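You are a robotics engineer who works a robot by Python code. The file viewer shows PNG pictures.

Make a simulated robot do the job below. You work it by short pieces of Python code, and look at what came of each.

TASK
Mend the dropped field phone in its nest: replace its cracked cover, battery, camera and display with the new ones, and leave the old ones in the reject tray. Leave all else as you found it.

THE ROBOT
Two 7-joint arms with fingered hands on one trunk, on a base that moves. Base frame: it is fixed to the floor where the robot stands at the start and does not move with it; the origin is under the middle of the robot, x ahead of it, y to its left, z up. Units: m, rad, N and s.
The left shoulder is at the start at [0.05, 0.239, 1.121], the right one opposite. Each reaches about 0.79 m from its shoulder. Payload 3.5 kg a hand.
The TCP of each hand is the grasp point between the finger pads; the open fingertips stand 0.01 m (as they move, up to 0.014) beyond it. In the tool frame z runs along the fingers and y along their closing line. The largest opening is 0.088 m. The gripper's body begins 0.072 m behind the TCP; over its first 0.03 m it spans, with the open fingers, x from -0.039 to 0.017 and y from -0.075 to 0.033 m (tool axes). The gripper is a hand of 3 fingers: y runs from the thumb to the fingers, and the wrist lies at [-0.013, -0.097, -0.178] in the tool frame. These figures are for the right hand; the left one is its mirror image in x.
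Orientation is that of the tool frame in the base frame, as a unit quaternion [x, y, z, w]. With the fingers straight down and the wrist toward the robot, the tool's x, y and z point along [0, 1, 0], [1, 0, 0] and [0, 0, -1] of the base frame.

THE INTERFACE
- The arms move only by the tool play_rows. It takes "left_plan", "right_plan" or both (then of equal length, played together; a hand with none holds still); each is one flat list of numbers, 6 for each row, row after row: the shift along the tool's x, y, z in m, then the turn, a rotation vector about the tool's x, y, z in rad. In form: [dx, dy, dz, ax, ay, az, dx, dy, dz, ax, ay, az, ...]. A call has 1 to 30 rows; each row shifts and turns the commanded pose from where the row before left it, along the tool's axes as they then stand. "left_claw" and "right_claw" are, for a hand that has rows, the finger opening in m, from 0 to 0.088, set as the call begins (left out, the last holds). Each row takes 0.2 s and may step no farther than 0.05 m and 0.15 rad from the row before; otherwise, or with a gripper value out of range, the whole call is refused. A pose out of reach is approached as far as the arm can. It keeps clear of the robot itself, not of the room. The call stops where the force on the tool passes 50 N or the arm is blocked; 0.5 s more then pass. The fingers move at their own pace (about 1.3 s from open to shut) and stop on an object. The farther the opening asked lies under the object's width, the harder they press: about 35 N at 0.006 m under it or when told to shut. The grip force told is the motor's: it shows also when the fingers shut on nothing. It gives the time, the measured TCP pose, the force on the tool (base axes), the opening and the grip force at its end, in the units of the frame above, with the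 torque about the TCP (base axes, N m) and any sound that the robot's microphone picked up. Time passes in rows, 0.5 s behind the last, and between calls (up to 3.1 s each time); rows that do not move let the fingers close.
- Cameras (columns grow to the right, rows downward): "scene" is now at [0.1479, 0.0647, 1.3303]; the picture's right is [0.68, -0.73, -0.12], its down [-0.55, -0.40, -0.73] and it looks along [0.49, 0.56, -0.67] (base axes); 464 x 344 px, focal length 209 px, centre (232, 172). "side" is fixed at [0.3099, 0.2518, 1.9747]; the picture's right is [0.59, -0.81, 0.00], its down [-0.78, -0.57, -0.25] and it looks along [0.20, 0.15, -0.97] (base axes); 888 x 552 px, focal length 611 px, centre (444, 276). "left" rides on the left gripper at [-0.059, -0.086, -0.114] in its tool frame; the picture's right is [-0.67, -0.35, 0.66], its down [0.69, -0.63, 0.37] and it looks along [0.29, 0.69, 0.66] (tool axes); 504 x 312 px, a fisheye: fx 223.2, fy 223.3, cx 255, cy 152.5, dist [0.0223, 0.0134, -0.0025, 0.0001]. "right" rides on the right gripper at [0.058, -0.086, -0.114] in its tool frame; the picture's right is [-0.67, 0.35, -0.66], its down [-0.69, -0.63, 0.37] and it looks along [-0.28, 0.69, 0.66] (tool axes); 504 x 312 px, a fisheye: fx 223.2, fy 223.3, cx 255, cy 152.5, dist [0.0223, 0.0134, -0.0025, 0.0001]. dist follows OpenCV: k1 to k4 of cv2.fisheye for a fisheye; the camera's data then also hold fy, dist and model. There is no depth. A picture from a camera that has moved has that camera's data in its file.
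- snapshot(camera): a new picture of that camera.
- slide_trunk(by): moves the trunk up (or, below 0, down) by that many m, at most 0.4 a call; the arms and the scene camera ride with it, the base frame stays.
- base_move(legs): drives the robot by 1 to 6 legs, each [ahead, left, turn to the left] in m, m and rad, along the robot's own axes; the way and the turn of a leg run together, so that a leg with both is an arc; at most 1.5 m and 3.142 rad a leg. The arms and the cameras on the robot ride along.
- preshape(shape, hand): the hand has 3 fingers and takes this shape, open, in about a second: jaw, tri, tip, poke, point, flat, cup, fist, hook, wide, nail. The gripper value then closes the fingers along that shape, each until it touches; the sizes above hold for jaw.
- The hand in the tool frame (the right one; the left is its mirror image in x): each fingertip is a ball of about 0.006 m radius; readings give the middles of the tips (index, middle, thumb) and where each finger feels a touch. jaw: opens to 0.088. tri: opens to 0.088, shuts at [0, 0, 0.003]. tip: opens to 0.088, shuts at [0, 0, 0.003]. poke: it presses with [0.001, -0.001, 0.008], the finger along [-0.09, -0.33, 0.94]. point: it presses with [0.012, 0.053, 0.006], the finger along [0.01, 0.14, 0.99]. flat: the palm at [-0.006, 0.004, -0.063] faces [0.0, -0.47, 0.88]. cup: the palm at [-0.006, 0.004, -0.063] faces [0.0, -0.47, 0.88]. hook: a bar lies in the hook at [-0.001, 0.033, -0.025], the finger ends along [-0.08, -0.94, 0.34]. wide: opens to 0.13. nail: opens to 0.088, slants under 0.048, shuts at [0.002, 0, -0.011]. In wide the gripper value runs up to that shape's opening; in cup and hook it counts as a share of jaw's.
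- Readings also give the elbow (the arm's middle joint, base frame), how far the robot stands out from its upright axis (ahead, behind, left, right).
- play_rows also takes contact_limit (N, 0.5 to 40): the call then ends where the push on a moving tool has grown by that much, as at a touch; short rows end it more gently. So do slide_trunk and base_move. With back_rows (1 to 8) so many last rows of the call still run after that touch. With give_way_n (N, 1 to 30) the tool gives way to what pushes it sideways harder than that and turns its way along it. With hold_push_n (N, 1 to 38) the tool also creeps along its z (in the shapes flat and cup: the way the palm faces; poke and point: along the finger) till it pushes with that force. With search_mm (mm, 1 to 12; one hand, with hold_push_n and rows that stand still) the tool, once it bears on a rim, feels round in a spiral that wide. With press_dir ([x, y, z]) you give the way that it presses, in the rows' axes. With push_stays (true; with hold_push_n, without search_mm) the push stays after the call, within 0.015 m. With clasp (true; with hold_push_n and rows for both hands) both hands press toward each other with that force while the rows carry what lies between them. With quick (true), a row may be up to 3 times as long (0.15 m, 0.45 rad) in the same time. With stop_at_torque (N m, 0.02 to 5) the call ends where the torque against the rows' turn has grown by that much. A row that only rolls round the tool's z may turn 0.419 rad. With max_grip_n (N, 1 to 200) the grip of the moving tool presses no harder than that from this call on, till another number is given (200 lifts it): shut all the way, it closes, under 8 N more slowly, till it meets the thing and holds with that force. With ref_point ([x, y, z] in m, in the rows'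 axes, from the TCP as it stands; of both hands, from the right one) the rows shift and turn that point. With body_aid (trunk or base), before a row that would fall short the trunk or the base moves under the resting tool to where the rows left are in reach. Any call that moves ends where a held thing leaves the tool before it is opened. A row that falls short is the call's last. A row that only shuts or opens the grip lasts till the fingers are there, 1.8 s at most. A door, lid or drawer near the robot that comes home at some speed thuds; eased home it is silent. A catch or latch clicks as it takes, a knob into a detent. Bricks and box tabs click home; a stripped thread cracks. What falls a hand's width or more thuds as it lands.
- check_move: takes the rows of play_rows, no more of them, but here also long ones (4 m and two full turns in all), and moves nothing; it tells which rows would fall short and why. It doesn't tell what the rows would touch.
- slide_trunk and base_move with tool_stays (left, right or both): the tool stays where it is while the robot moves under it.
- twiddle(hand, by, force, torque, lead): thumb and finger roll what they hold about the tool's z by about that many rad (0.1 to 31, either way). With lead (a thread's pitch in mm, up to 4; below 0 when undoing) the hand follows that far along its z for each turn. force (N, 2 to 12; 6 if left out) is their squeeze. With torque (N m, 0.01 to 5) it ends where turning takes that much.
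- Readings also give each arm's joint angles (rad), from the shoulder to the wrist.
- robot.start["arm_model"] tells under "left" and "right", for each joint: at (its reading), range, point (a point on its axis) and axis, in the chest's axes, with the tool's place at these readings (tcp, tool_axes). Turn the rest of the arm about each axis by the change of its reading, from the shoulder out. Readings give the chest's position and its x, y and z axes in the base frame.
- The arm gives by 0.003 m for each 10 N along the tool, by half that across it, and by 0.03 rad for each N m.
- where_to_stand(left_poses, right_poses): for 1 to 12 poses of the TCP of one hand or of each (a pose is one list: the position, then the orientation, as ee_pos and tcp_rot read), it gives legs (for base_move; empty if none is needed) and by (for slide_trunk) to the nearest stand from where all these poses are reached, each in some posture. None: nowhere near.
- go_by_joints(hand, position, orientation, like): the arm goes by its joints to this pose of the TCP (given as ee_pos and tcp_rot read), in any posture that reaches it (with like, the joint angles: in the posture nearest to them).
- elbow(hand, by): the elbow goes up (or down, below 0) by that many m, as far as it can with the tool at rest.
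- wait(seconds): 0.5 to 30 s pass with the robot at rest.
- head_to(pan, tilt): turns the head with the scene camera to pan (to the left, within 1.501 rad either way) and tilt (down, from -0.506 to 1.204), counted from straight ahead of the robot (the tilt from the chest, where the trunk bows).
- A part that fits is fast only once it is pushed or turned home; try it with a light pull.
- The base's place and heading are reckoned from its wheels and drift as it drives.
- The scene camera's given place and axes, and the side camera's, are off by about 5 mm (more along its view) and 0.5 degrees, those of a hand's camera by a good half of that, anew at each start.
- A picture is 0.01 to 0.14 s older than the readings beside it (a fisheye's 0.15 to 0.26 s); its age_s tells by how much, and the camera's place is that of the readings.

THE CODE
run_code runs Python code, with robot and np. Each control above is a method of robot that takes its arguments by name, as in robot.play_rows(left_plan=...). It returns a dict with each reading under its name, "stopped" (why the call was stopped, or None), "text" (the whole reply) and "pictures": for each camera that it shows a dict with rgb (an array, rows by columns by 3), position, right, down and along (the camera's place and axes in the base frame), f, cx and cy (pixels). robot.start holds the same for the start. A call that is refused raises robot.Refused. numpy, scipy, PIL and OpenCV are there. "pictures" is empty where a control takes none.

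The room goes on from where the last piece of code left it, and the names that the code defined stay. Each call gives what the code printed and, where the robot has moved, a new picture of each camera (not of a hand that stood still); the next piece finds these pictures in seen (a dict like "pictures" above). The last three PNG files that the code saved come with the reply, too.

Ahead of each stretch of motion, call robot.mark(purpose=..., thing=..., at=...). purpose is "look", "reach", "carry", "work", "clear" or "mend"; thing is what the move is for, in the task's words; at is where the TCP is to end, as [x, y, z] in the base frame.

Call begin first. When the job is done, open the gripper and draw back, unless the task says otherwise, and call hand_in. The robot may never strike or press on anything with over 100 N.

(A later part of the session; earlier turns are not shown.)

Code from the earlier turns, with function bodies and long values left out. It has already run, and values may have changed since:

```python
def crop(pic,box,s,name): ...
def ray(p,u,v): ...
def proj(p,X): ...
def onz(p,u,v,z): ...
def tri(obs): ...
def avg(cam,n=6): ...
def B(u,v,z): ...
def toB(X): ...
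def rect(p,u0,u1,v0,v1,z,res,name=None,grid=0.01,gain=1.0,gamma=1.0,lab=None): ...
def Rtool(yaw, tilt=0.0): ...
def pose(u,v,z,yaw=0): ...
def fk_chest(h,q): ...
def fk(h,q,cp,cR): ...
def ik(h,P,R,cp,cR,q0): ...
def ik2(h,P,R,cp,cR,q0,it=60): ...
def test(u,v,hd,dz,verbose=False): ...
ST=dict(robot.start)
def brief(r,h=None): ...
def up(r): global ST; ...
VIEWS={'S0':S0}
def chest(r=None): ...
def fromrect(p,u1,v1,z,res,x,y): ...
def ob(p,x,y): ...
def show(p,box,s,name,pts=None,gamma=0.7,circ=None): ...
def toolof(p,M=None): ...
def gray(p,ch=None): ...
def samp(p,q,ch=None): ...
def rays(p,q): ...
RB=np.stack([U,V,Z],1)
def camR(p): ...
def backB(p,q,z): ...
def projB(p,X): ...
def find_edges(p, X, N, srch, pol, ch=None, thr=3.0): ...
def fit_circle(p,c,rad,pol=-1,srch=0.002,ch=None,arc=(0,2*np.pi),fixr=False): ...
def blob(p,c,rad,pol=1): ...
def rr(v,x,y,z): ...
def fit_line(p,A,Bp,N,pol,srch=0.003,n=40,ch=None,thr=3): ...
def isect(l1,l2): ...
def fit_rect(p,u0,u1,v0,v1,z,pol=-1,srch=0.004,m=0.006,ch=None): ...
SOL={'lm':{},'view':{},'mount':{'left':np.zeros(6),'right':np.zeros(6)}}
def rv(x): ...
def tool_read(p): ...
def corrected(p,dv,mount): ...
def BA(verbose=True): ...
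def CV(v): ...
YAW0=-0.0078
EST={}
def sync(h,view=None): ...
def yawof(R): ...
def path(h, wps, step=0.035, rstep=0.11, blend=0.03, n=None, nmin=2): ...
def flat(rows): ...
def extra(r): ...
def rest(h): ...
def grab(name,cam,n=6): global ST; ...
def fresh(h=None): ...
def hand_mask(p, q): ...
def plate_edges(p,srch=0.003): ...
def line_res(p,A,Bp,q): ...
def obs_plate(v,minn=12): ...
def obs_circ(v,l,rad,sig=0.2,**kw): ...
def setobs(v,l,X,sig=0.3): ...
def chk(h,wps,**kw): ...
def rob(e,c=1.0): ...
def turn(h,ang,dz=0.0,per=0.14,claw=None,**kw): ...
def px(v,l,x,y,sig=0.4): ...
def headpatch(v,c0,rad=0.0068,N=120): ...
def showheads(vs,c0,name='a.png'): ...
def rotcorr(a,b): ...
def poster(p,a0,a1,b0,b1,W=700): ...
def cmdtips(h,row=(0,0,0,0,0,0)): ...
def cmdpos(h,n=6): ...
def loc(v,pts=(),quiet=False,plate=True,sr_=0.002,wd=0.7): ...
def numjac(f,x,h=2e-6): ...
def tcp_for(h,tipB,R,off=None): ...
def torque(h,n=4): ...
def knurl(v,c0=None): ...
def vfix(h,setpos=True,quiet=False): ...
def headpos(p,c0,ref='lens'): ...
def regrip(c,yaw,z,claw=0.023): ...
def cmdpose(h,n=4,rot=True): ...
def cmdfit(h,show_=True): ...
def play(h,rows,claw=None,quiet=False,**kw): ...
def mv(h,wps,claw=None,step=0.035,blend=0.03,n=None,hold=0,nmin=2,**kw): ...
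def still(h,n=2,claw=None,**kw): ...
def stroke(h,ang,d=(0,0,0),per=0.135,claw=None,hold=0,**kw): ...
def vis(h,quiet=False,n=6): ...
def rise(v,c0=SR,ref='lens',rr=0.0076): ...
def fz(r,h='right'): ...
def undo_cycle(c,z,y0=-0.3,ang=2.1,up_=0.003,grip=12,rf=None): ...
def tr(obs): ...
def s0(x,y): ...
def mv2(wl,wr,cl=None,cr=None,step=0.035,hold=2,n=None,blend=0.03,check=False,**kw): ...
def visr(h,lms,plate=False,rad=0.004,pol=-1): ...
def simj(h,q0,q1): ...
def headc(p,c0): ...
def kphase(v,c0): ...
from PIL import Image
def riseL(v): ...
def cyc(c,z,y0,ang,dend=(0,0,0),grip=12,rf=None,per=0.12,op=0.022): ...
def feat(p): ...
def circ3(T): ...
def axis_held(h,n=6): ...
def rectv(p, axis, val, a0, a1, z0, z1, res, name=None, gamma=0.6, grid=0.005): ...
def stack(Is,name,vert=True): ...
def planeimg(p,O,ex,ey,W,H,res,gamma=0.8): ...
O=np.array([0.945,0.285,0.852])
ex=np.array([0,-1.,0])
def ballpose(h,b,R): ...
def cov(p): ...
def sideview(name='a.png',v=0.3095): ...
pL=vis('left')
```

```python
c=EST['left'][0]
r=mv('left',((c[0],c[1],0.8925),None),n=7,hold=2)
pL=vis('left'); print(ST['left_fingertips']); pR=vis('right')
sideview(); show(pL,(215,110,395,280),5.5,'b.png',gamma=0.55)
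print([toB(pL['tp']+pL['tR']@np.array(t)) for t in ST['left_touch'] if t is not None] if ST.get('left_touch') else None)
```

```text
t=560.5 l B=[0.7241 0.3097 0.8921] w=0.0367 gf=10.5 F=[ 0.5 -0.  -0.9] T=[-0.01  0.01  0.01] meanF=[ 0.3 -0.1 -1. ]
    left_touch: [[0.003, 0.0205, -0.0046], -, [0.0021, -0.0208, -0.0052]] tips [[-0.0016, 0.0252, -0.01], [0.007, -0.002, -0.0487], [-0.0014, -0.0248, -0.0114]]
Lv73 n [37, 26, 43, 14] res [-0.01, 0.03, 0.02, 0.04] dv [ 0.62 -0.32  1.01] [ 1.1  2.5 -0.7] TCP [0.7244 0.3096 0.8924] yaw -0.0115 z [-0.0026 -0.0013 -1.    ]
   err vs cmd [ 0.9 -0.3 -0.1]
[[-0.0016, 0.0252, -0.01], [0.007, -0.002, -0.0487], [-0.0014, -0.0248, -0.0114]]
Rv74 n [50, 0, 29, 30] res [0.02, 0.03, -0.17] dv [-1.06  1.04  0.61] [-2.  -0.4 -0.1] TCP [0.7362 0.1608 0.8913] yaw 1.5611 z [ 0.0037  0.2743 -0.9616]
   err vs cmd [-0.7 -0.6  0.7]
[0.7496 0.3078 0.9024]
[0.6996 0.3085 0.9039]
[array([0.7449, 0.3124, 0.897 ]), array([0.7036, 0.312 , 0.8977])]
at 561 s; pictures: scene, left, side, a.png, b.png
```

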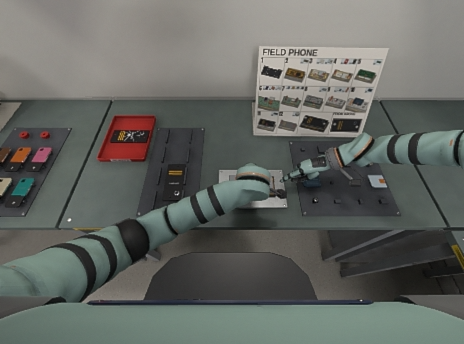

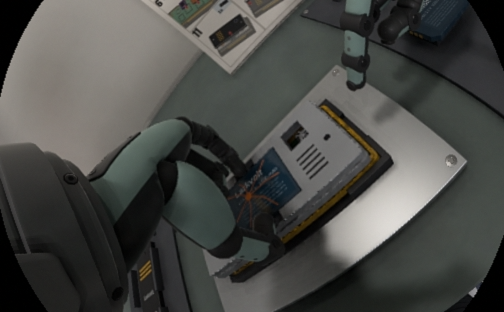

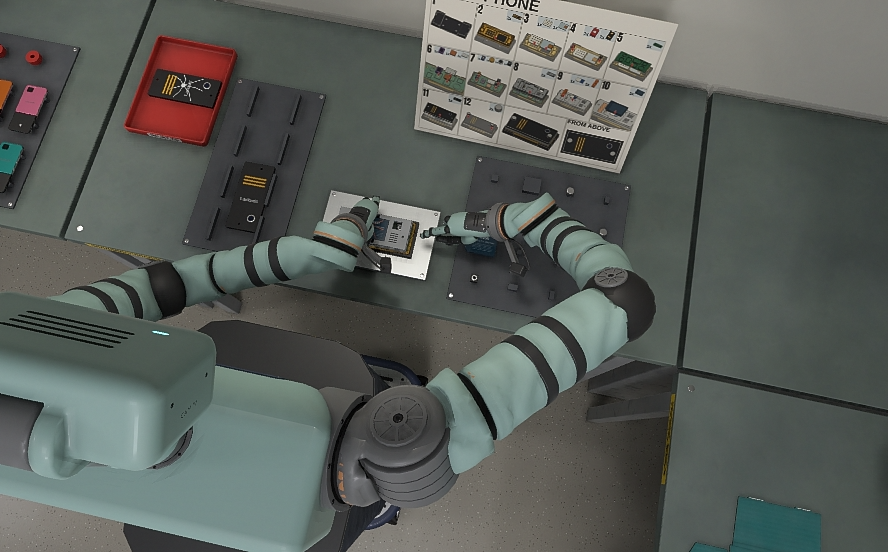

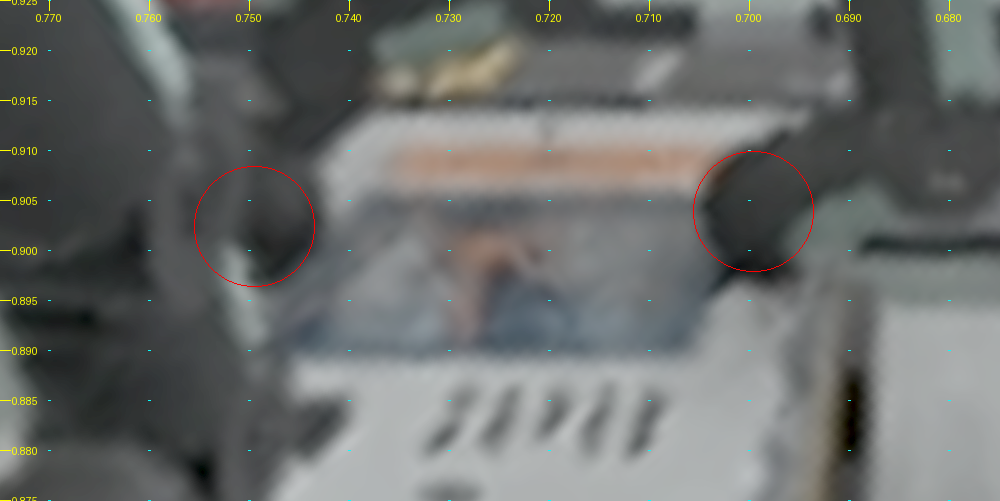

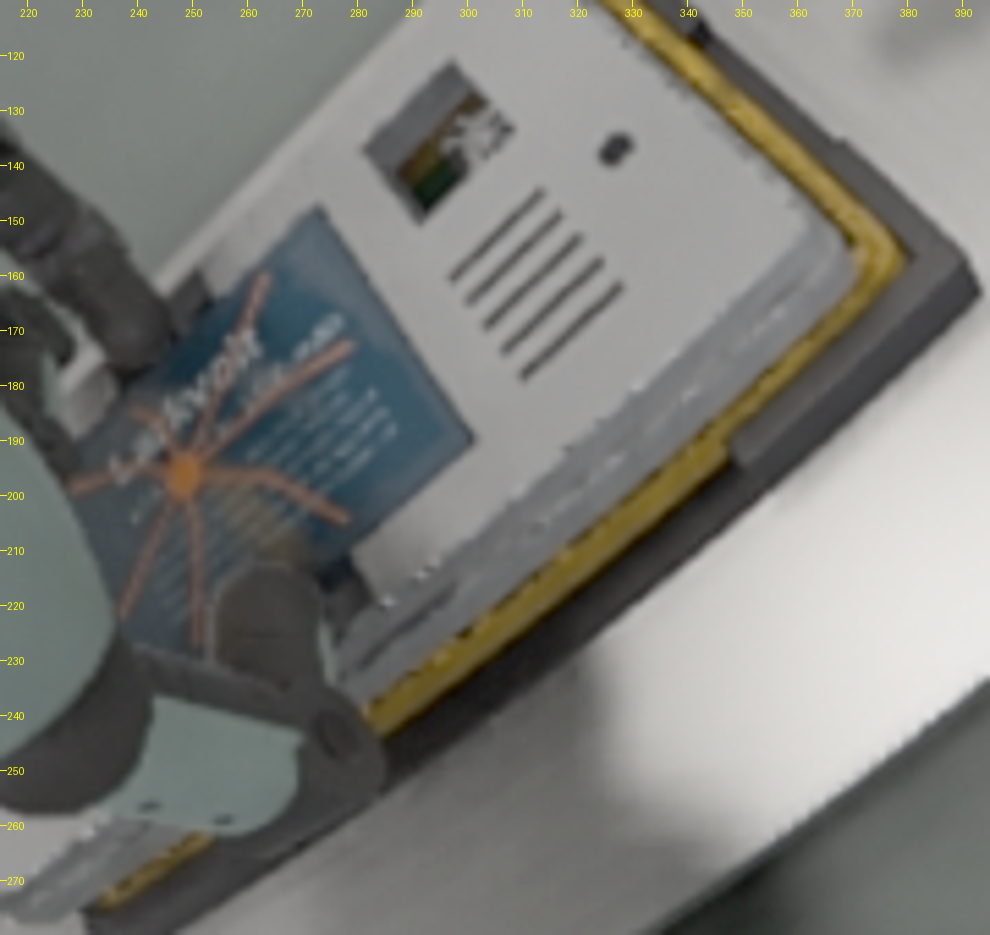

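```python
c=EST['left'][0]
RH2=Rtool(np.pi/2+YAW0,-0.13)
wr=[ballpose('right',(0.726,0.232,0.917),RH2),ballpose('right',(0.727,0.2745,0.915),RH2),ballpose('right',(0.727,0.2745,0.9055),RH2)]
wl=[((c[0],c[1],0.8883),None)]
robot.mark(purpose='reach',thing='phone frame, to hold it while the battery is pulled',at=list(map(float,RB@wr[-1][0])))
mv2(wl,wr,check=True,blend=0.015)
r=mv2(wl,wr,blend=0.015,step=0.02,hold=3)
print(r.get('left_touch'),r['right_fingertips'][0])
pL=vis('left'); pR=vis('right'); b=pR['tp']+pR['tR']@np.array(ST['right_fingertips'][0]); print(toB(b))
show(pL,(215,90,395,260),5.5,'a.png',gamma=0.55,circ=[(b,0.006)],pts=[RB@np.array([toB(b)[0],toB(b)[1],0.8955])])
```

```text
every row is in reach
left fingertips at the last pose, as now bent (base frame): [[0.555, 0.588, 0.898], [0.528, 0.585, 0.937], [0.51, 0.568, 0.899]]
right fingertips at the last pose, as now bent (base frame): [[0.551, 0.548, 0.905], [0.594, 0.497, 0.946], [0.559, 0.52, 0.924]]
t=562.4 stop=None
 left B=[0.7247 0.3099 0.89  ] w=0.0368 gf=10.9 F=[2.4 0.7 1.1] T=[-0.04 -0.01 -0.03]
 right B=[0.7379 0.2216 0.898 ] w=0.0805 gf=0.0 F=[-0.4  0.1 -0.3] T=[ 0.01 -0.   -0.01]
  > left_touch: [[0.0029, 0.022, -0.0049], -, [0.0023, -0.0213, -0.0044]]
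[[0.0029, 0.022, -0.0049], None, [0.0023, -0.0213, -0.0044]] [0.0114, 0.0523, 0.0004]
Lv75 n [36, 7, 48, 16] res [0.03, 0.02, 0.04, -0.0] dv [ 0.63 -0.22 -0.13] [ 0.3  1.2 -0.4] TCP [0.7247 0.3091 0.8895] yaw -0.0109 z [-0.0016 -0.0009 -1.    ]
   err vs cmd [ 1.2 -0.9  1.2]
Rv76 n [50, 0, 29, 28] res [0.0, 0.08, -0.11] dv [ 0.63  0.61 -1.27] [-2.7  0.4 -2.4] TCP [0.7381 0.2221 0.897 ] yaw 1.5579 z [-0.0027  0.1261 -0.992 ]
   err vs cmd [-0.8 -0.3 -1.8]
[0.7274 0.2741 0.9032]
at 562 s; pictures: scene, right, side, a.png
```

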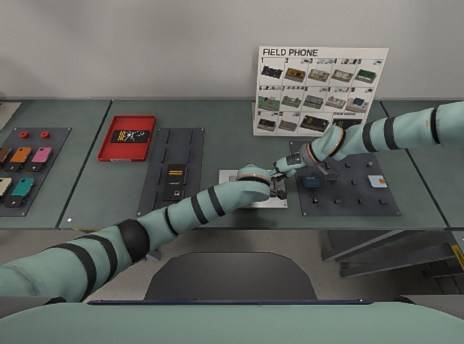

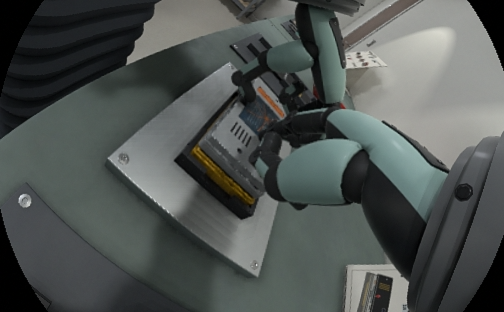

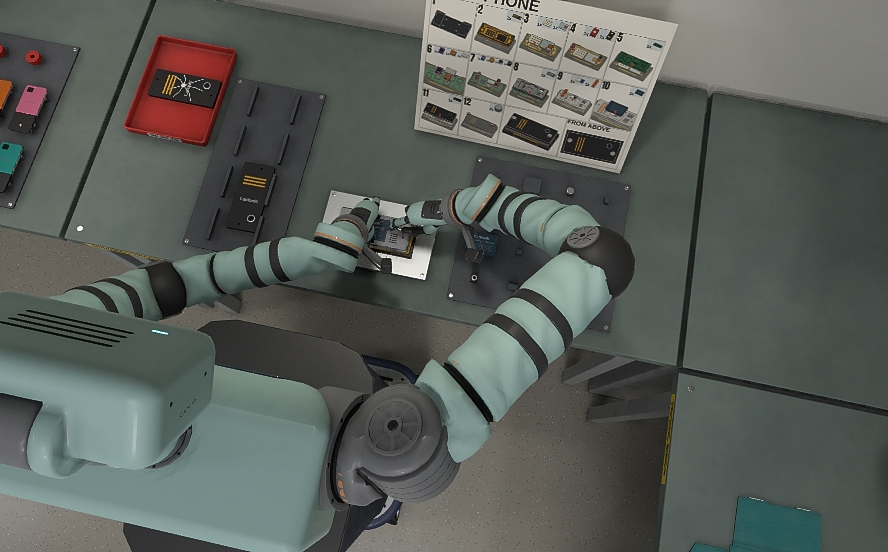

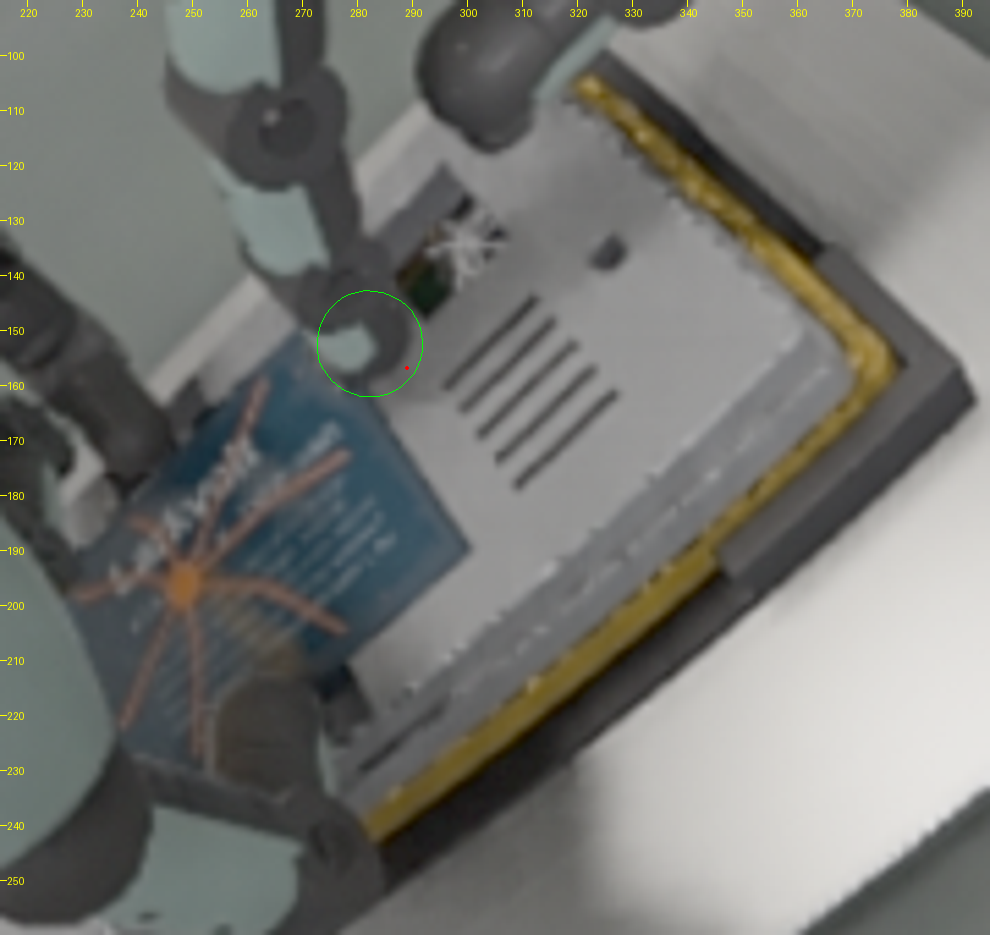

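```python
cmdfit('right')
robot.mark(purpose='work',thing='hold the frame and pull the old battery out',at=list(map(float,B(0.7247,0.3095,0.895))))
pd=list(map(float,EST['right'][1].T@(RB@np.array([0,0.08,-1]))))
r=mv('right',(EST['right'][0]+[-0.0005,-0.0018,-0.002],None),n=2,hold=6,hold_push_n=22,press_dir=pd,push_stays=True)
print('left',toB(r['left_wrist_force']),r.get('left_touch'),r['left_grip_width'])
pL=vis('left'); pR=vis('right'); b=pR['tp']+pR['tR']@np.array(ST['right_fingertips'][0]); print(toB(b))
show(pL,(215,90,395,260),5.5,'a.png',gamma=0.55,circ=[(b,0.006)],pts=[RB@np.array([toB(b)[0],toB(b)[1],0.8955])])
```

```text
cmd right [0.7382 0.2223 0.8988] yaw 1.5639 z [ 0.0011  0.1284 -0.9917] rms 0.24
t=564.5 r B=[0.738  0.2198 0.8854] w=0.0000 gf=0.1 F=[ 1.2 -5.5 21.2] T=[1.3  0.29 0.04] meanF=[ 0.8 -6.9 18.2]
    right_touch: [[0.0127, 0.0582, 0.0023], -, -] tips [[0.0122, 0.056, -0.0019], [-0.0076, -0.0062, -0.0482], [0.0153, 0.0258, -0.0219]]
 cmd right [0.7375 0.2217 0.8781] yaw 1.5635 z [ 0.0011  0.1281 -0.9918] rms 0.28
left [4.6999 2.1635 0.2   ] [[0.0028, 0.0222, -0.0055], None, [0.0024, -0.0207, -0.0051]] 0.0367
Lv77 n [37, 17, 41, 15] res [0.02, -0.0, 0.01, -0.02] dv [ 0.68 -0.76 -0.77] [ 0.   1.1 -1.3] TCP [0.7245 0.3096 0.8895] yaw -0.0102 z [ 0.0003 -0.0005 -1.    ]
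   err vs cmd [ 1.  -0.4  1.2]
Rv78 n [50, 0, 27, 14] res [-0.01, -0.01, 0.13] dv [0.68 0.1  0.69] [ 0.7 -1.2 -1.7] TCP [0.738  0.2206 0.8866] yaw 1.5546 z [-0.0048  0.1692 -0.9856]
   err vs cmd [ 0.6 -1.2  8.5]
[0.7268 0.2756 0.898 ]
at 565 s; pictures: scene, right, side, a.png
```

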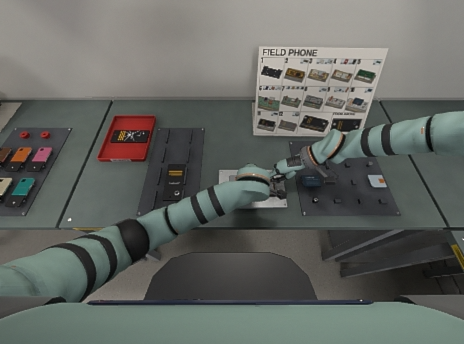

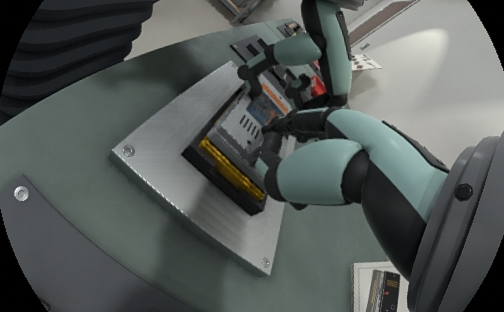

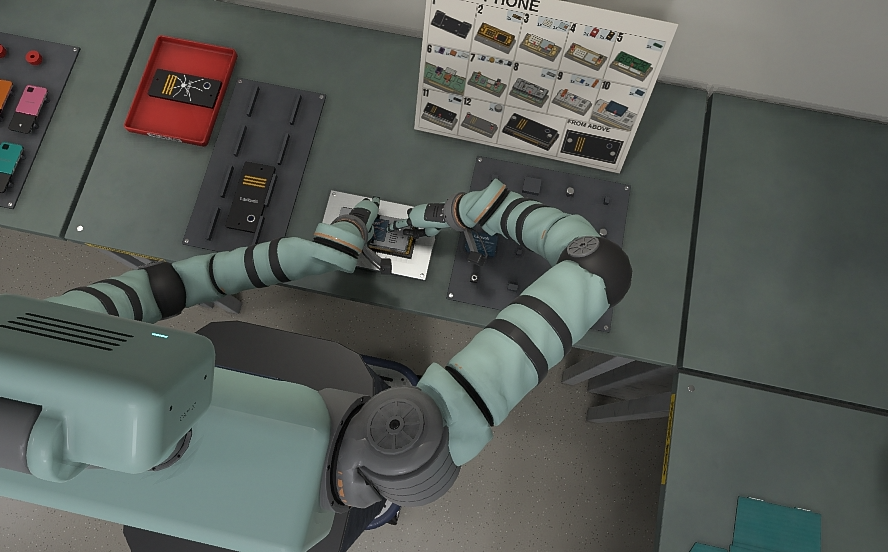

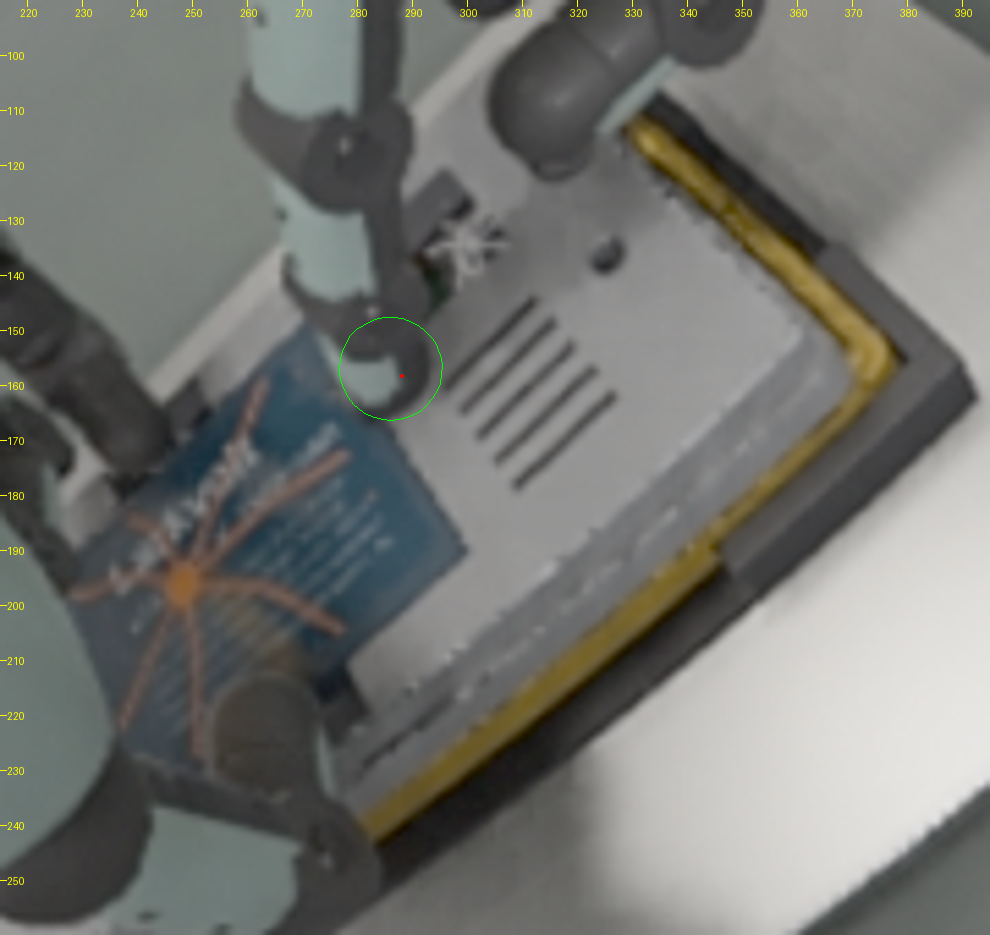

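```python
a=rect(pL,0.70,0.755,0.255,0.31,0.8955,0.0001,None,gamma=0.55)
b=rect(pR,0.70,0.755,0.255,0.31,0.8955,0.0001,None,gamma=0.55)
stack([a,b],'a.png',vert=False)
rectv(pL,'u',0.7268,0.25,0.31,0.885,0.935,0.0001,'b.png',gamma=0.55)
```

```text
at 565 s; pictures: a.png, b.png
```

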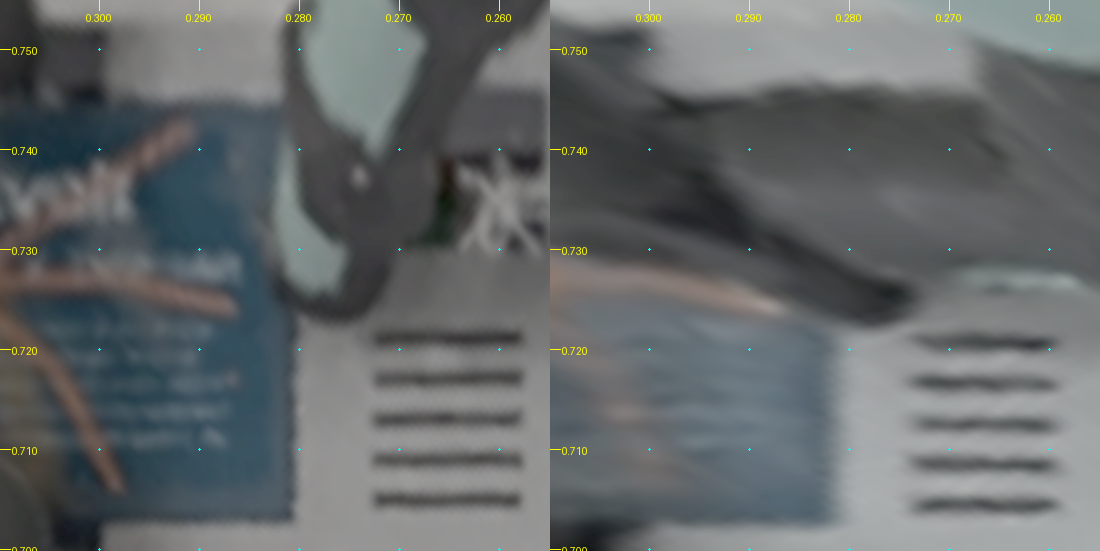

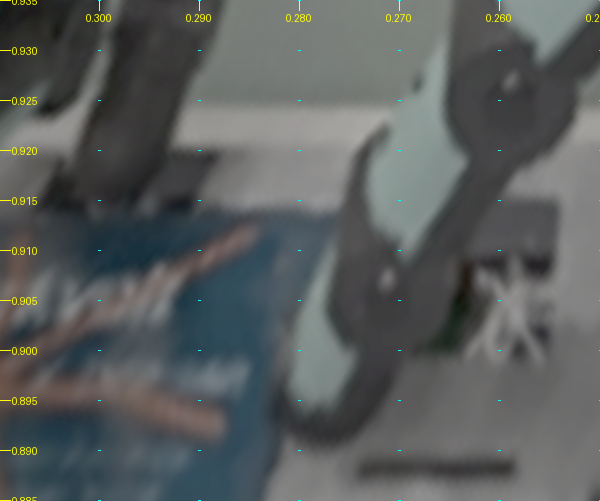

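```python
c=EST['right'][0]
r=mv('right',[((c[0],c[1],0.8955),None),((c[0]-0.001,c[1]-0.0045,0.8955),None)],n=4,blend=0.004)
cmdfit('right')
r=mv('right',(EST['right'][0]+[0,0,-0.003],None),n=1,hold=7,hold_push_n=22,press_dir=pd,push_stays=True)
print('left',toB(r['left_wrist_force']),r.get('left_touch'),r['left_grip_width'])
pL=vis('left'); pR=vis('right'); b=pR['tp']+pR['tR']@np.array(ST['right_fingertips'][0]); print(toB(b))
rect(pL,0.69,0.76,0.23,0.33,0.8955,0.0001,'a.png',gamma=0.55)
```

```text
t=565.8 r B=[0.7365 0.2187 0.8963] w=0.0804 gf=0.0 F=[-0.2  2.4  3.9] T=[ 0.18  0.06 -0.03]
    right_touch: [[0.0116, 0.0447, 0.0063], -, -] tips [[0.0097, 0.0441, 0.0031], [-0.0076, -0.0062, -0.0482], [0.0153, 0.0258, -0.0219]]
 cmd right [0.7364 0.2173 0.8953] yaw 1.5633 z [ 0.0013  0.1283 -0.9917] rms 0.25
t=567.9 r B=[0.7371 0.2178 0.886 ] w=0.0000 gf=0.0 F=[ 0.9 -9.2 18. ] T=[1.11 0.22 0.04] meanF=[ 0.7 -7.5 16.1]
    right_touch: [[0.0133, 0.0584, 0.0003], -, -] tips [[0.0123, 0.0558, -0.0017], [-0.0076, -0.0062, -0.0482], [0.0153, 0.0258, -0.0219]]
 cmd right [0.7367 0.2187 0.8804] yaw 1.5635 z [ 0.0012  0.1284 -0.9917] rms 0.22
left [3.1626 3.6219 0.7   ] [[0.0033, 0.022, -0.0051], None, [0.0035, -0.0198, -0.0051]] 0.0368
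Lv79 n [37, 19, 43, 15] res [0.0, -0.0, 0.05, -0.05] dv [ 0.65 -0.82 -0.75] [-0.   1.  -1.3] TCP [0.7242 0.3094 0.8897] yaw -0.0102 z [ 0.0001 -0.     -1.    ]
   err vs cmd [ 0.8 -0.5  1.4]
Rv80 n [50, 0, 27, 16] res [-0.02, 0.03, 0.01] dv [ 0.32 -0.02  0.  ] [-0.5 -0.7 -2.3] TCP [0.7367 0.2172 0.8872] yaw 1.5566 z [-0.0048  0.1628 -0.9867]
   err vs cmd [ 0.1 -1.5  6.8]
[0.7252 0.2721 0.8981]
at 568 s; pictures: scene, right, side, a.png
```

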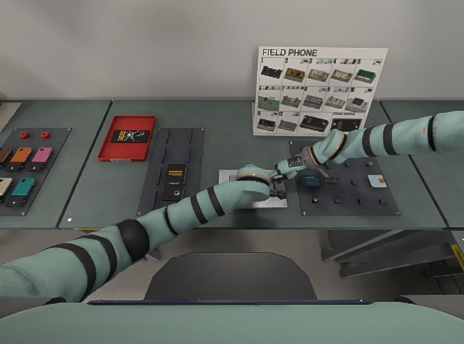

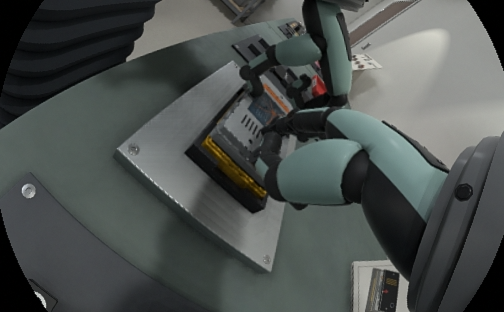

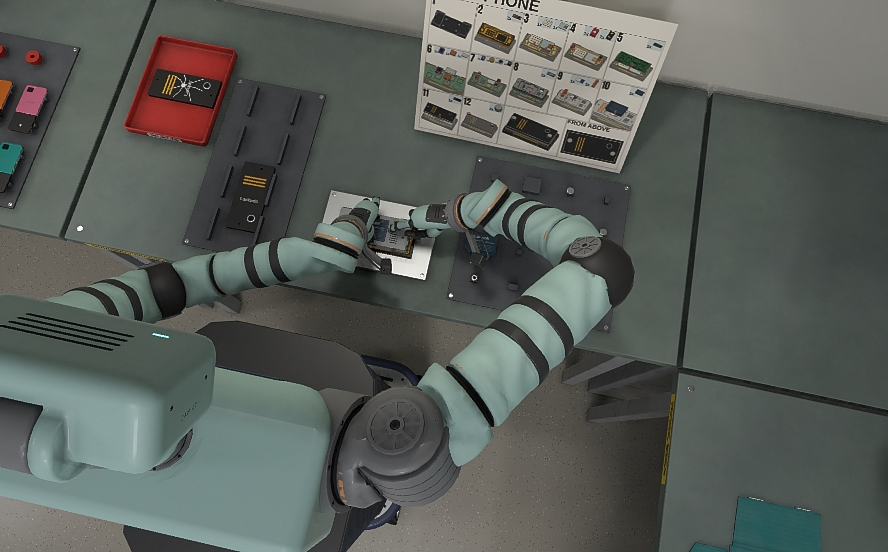

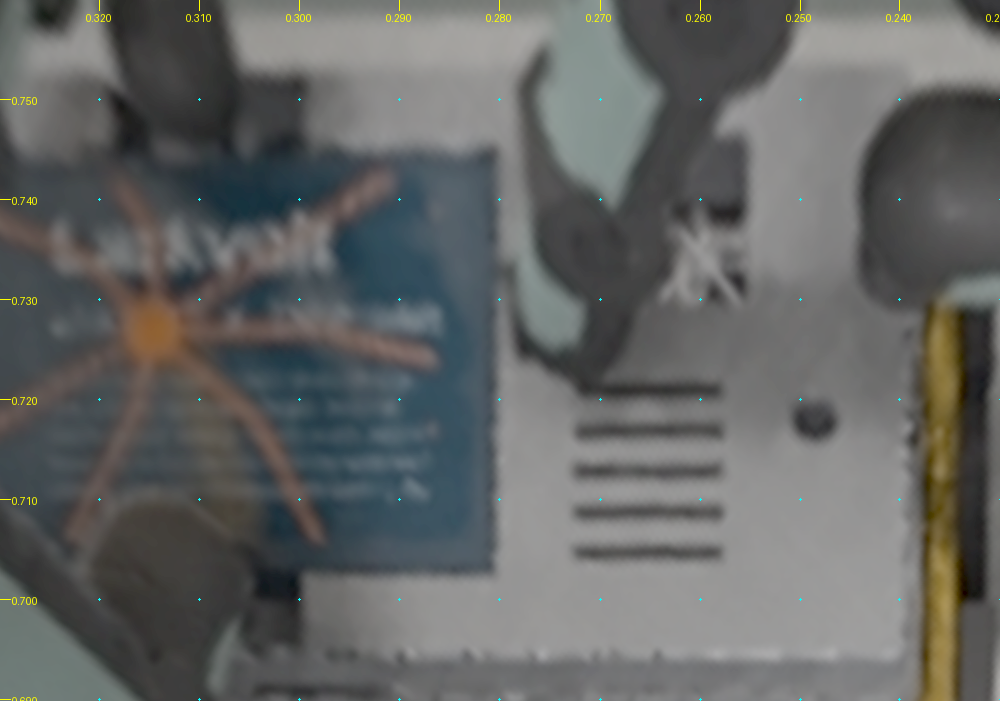

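```python
cmdfit('left'); c=EST['left'][0]
r=mv('left',(c+[0.0007,0.0005,-0.0012],None),n=1,hold=1,claw=0.025,max_grip_n=20)
cmdfit('left'); c=EST['left'][0]
r=mv('left',((c[0],c[1],0.8935),None),n=7,hold=2)
print('right',toB(r['right_wrist_force']))
pL=vis('left'); pR=vis('right')
show(pL,(215,110,395,280),5.5,'a.png',gamma=0.55); show(pR,(200,55,310,165),8,'b.png',gamma=0.6)
```

```text
cmd left [0.7235 0.3097 0.8884] yaw -0.0080 z [-0.0001 -0.0003 -1.    ] rms 0.31
t=569.0 l B=[0.7231 0.3106 0.8886] w=0.0344 gf=20.0 F=[-0.   4.1  5.6] T=[ 0.02 -0.02 -0.02]
    left_touch: [[0.0033, 0.0218, -0.0052], -, [0.0012, -0.0194, -0.0051]] tips [[-0.0012, 0.0249, -0.0108], [0.007, -0.002, -0.0487], [-0.0013, -0.0237, -0.0115]]
 cmd left [0.7241 0.3104 0.8872] yaw -0.0078 z [-0.0002  0.     -1.    ] rms 0.19
t=570.6 l B=[0.7235 0.3103 0.8903] w=0.0246 gf=0.0 F=[0.6 0.2 0.3] T=[0.05 0.02 0.04]
  > stopped in row 6 (left hand): the held thing left the tool; the commanded pose is now the measured one
 cmd left [0.7242 0.3105 0.8918] yaw -0.0095 z [ 0.0025 -0.0019 -1.    ] rms 0.24
right [-0.5042 -4.0492 23.5   ]
Lv81 n [37, 18, 43, 15] res [-0.04, 0.09, -0.12, 0.11] dv [1.73 0.15 1.73] [ 1.8  2.1 -1. ] TCP [0.7245 0.31   0.8925] yaw -0.0119 z [-0.0018 -0.0023 -0.9999]
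   err vs cmd [ 0.4 -0.5  0.7]
Rv82 n [50, 0, 27, 30] res [-0.03, -0.01, -0.08] dv [-0.47  0.03 -0.27] [-1.6 -1.4 -3.7] TCP [0.7369 0.2195 0.8877] yaw 1.5570 z [-0.0035  0.1726 -0.985 ]
   err vs cmd [0.3 0.8 7.3]
at 571 s; pictures: scene, left, side, a.png, b.png
```

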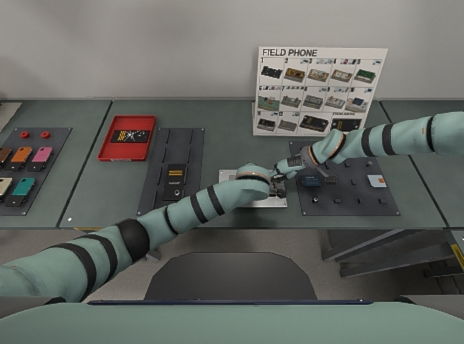

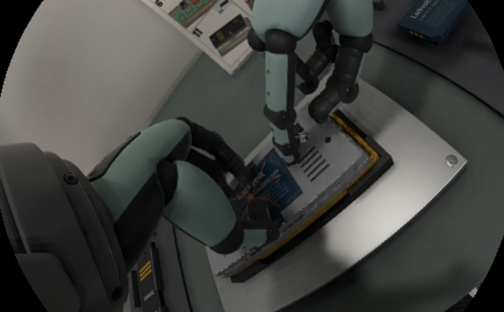

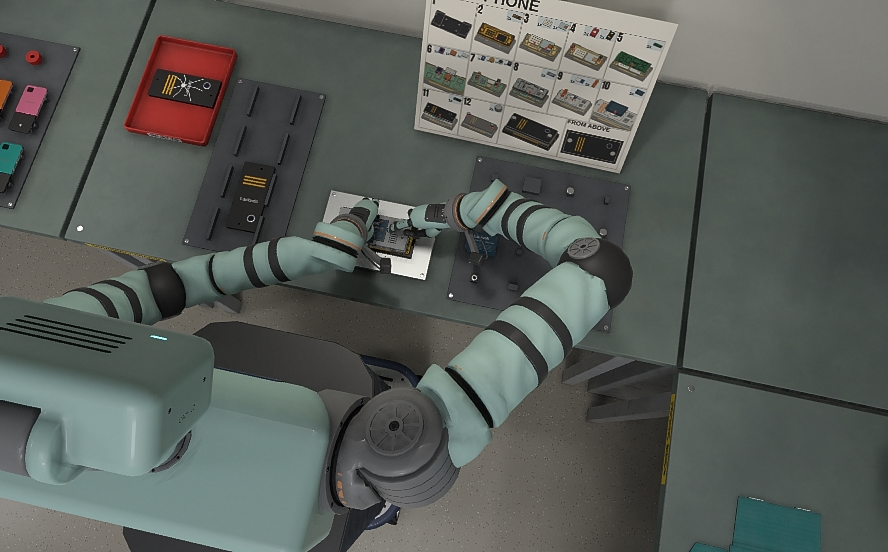

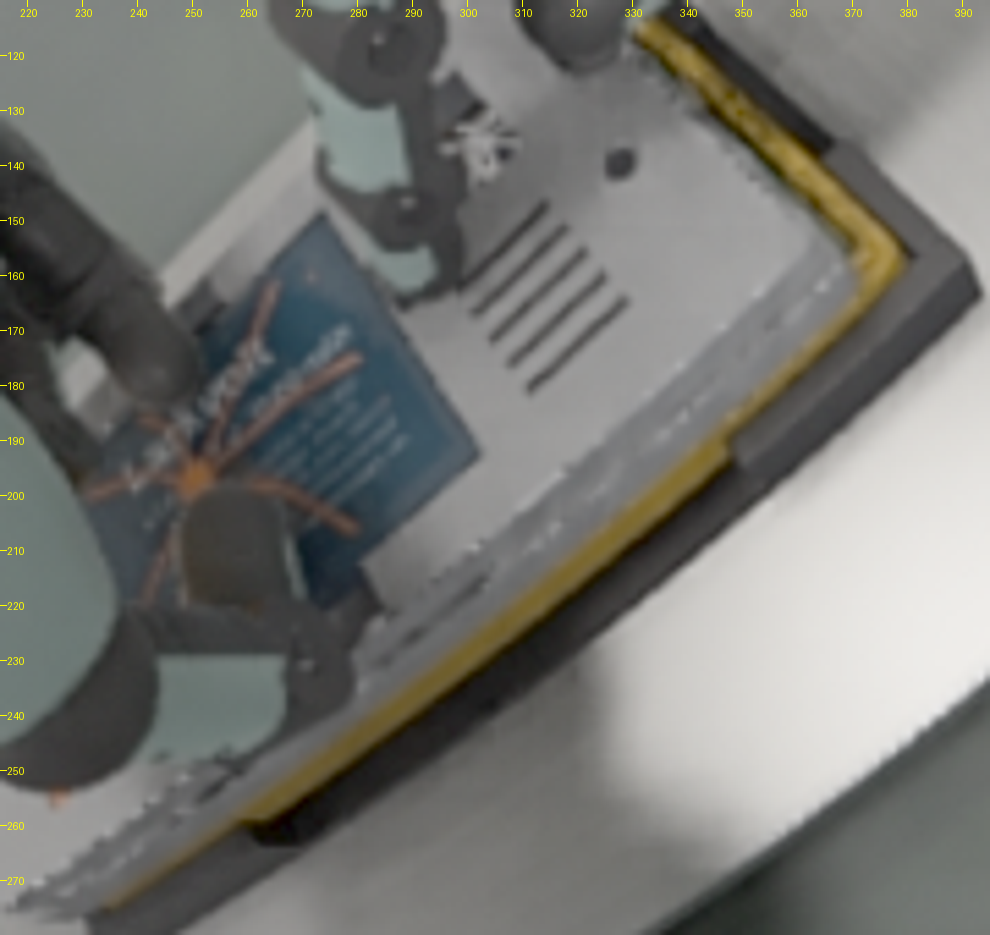

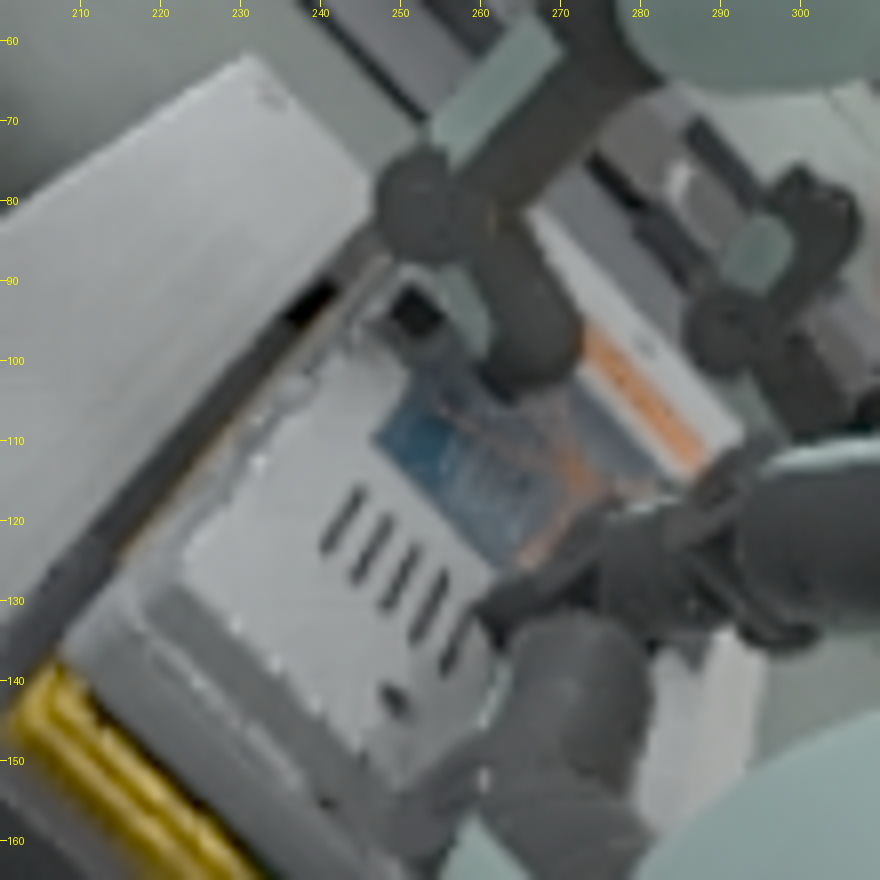

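```python
grab('Rv82b','right',14); pR=loc('Rv82b'); print(ST['left_fingertips'])
Is=[]
for v in ('Rv76','Rv80','Rv82b'):
    I=rectv(CV(v),'v',0.310,0.680,0.725,0.885,0.920,0.0001,gamma=0.5); Is.append(I)
stack(Is,'a.png',vert=False)
Is=[]
for v in ('Lv48','Lv62','Lv75','Lv81'):
    p=CV(v); 
for v,box in (('Lv62',(355,80,400,125)),('Lv75',(260,120,305,165)),('Lv81',(265,125,310,170))):
    show(CV(v),box,10,'t.png',gamma=0.45); Is.append(Image.open('t.png').copy())
stack(Is,'b.png',vert=False)
import os; os.remove('t.png')
```

```text
Rv82b n [50, 0, 27, 30] res [-0.03, -0.04, -0.07] dv [-0.48  0.05 -0.32] [-1.7 -1.4 -3.7] TCP [0.7369 0.2195 0.8877] yaw 1.5571 z [-0.0036  0.1725 -0.985 ]
[[-0.001, 0.0177, -0.0105], [0.0067, -0.0036, -0.0411], [-0.0022, -0.0192, -0.0116]]
at 571 s; pictures: a.png, b.png
```

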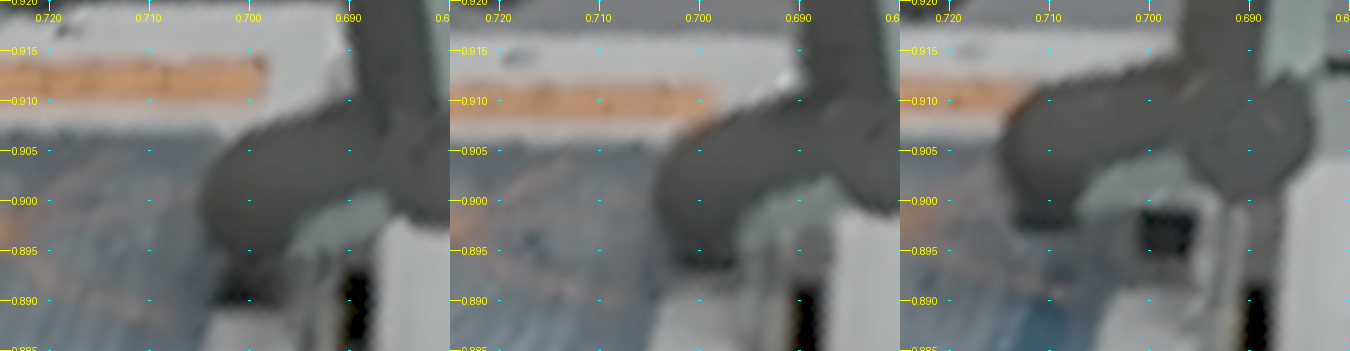

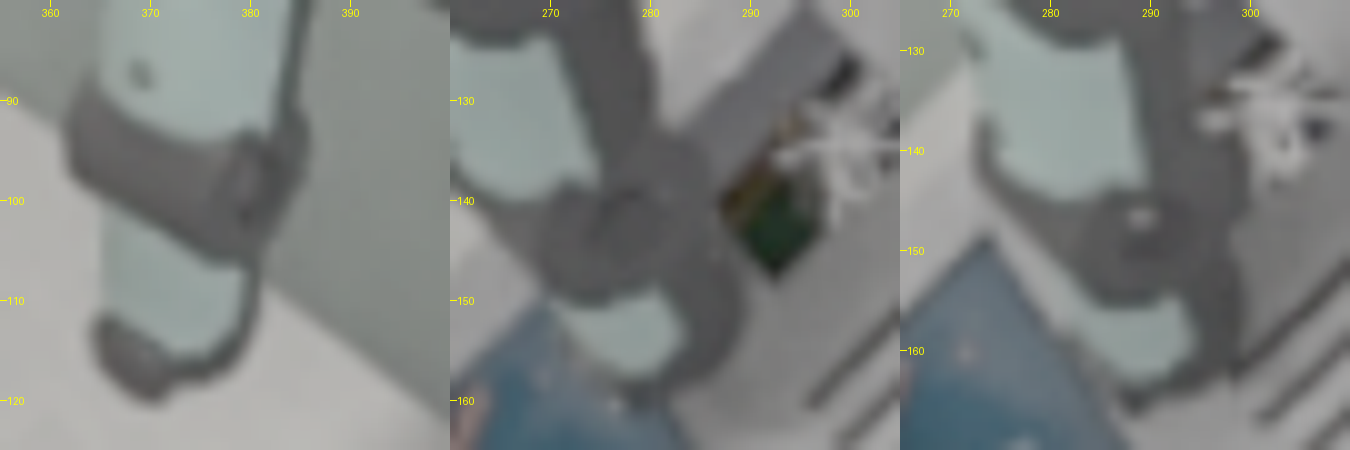

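```python
a=rectv(CV('Rv61b'),'v',0.308,0.675,0.775,0.905,0.965,0.0001,gamma=0.55)
b=rectv(CV('Rv54'),'v',0.303,0.675,0.775,0.88,0.925,0.0001,gamma=0.55)
stack([a,b],'a.png')
Is=[]
for v in ('Lv62','Lv63','Lv53'):
    show(CV(v),(195,125,300,265),4.6,'t.png',gamma=0.45); Is.append(Image.open('t.png').copy())
stack(Is,'b.png',vert=False); os.remove('t.png')
```

```text
at 571 s; pictures: a.png, b.png
```

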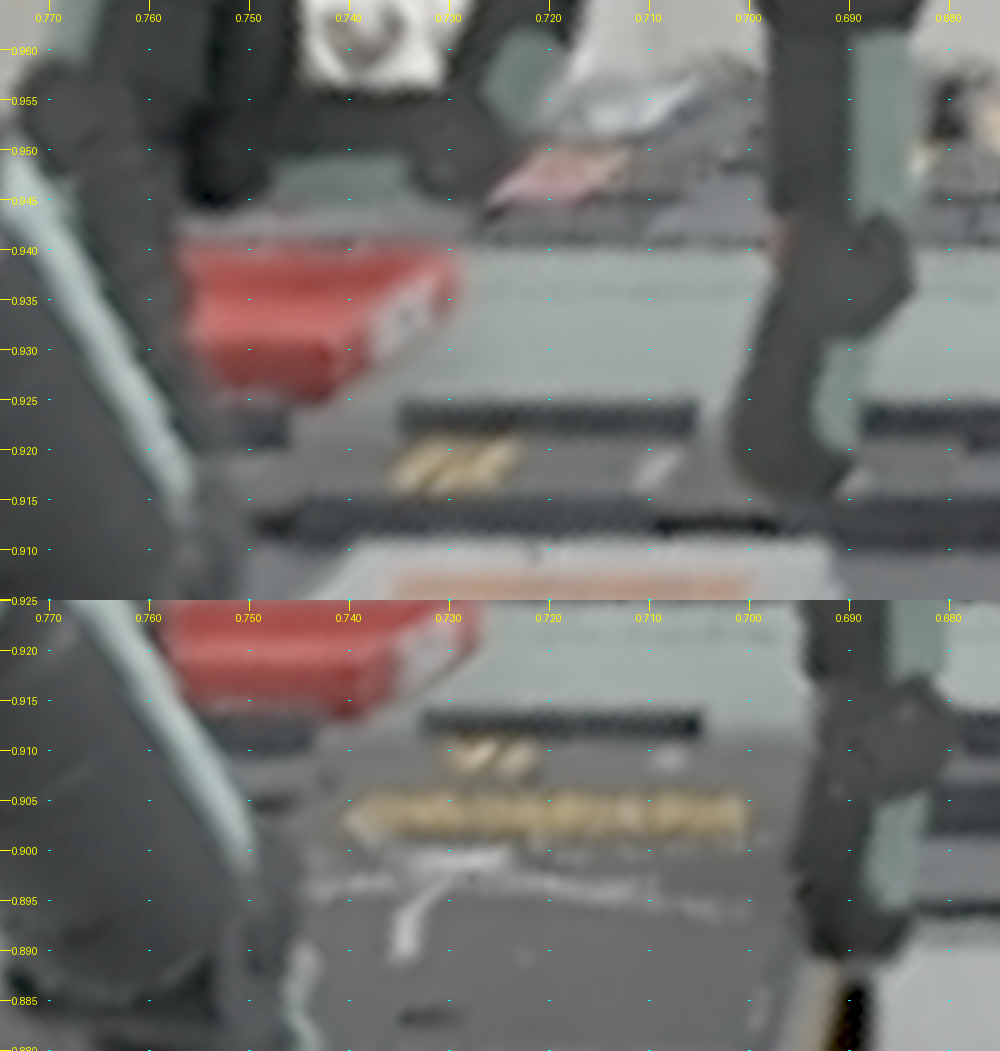

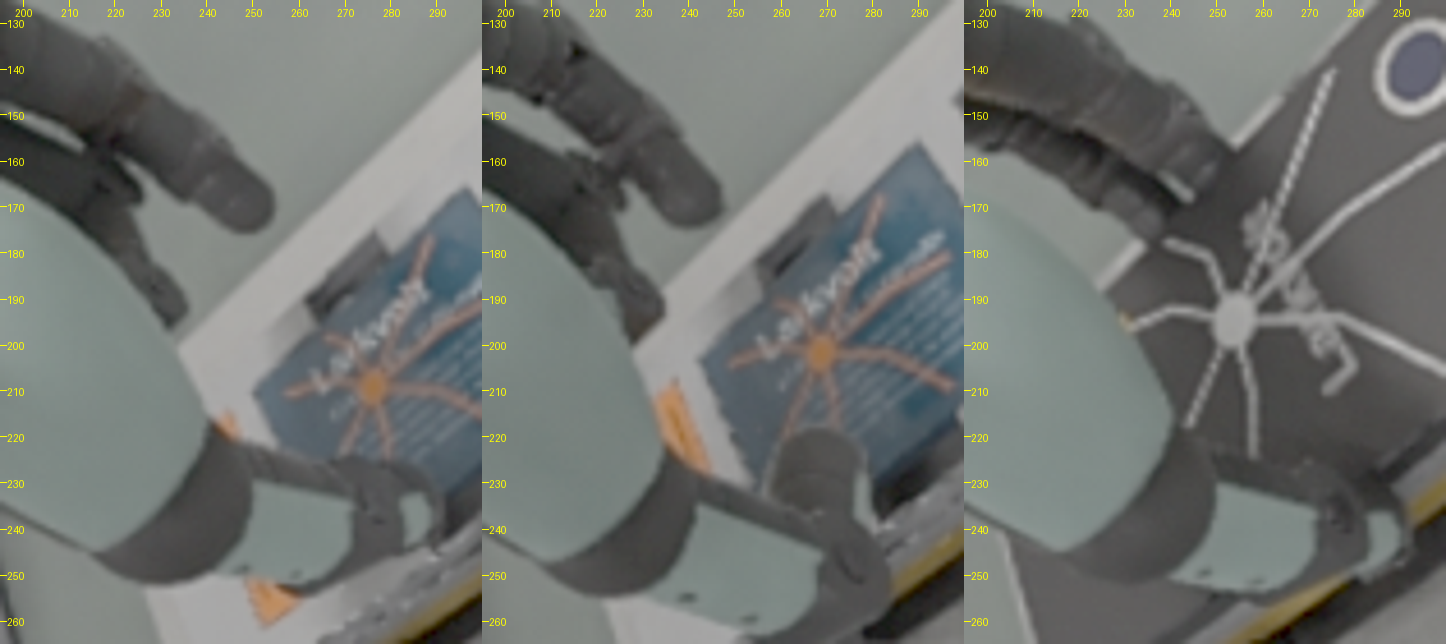

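```python
print([k for k in VIEWS if k[0] in 'PH'])
ey=np.array([np.cos(1.05),0,np.sin(1.05)])
Is=[planeimg(CV(v),O+ex*0.17+ey*0.10,ex,ey,0.25,0.09,0.00018,gamma=1.1) for v in ('Rw','H2a','Pa')]
stack(Is,'a.png')
grab('S7','side',16); SOL['view']['S7']=SOL['view']['S0']
planeimg(CV('S7'),O+ey*0.09,ex,ey,0.43,0.2,0.0003,gamma=1.2).save('b.png')
```

```text
['Pa', 'Pb', 'Pc', 'Pd', 'H2a', 'H2b', 'H2c', 'H2d']
at 571 s; pictures: a.png, b.png
```

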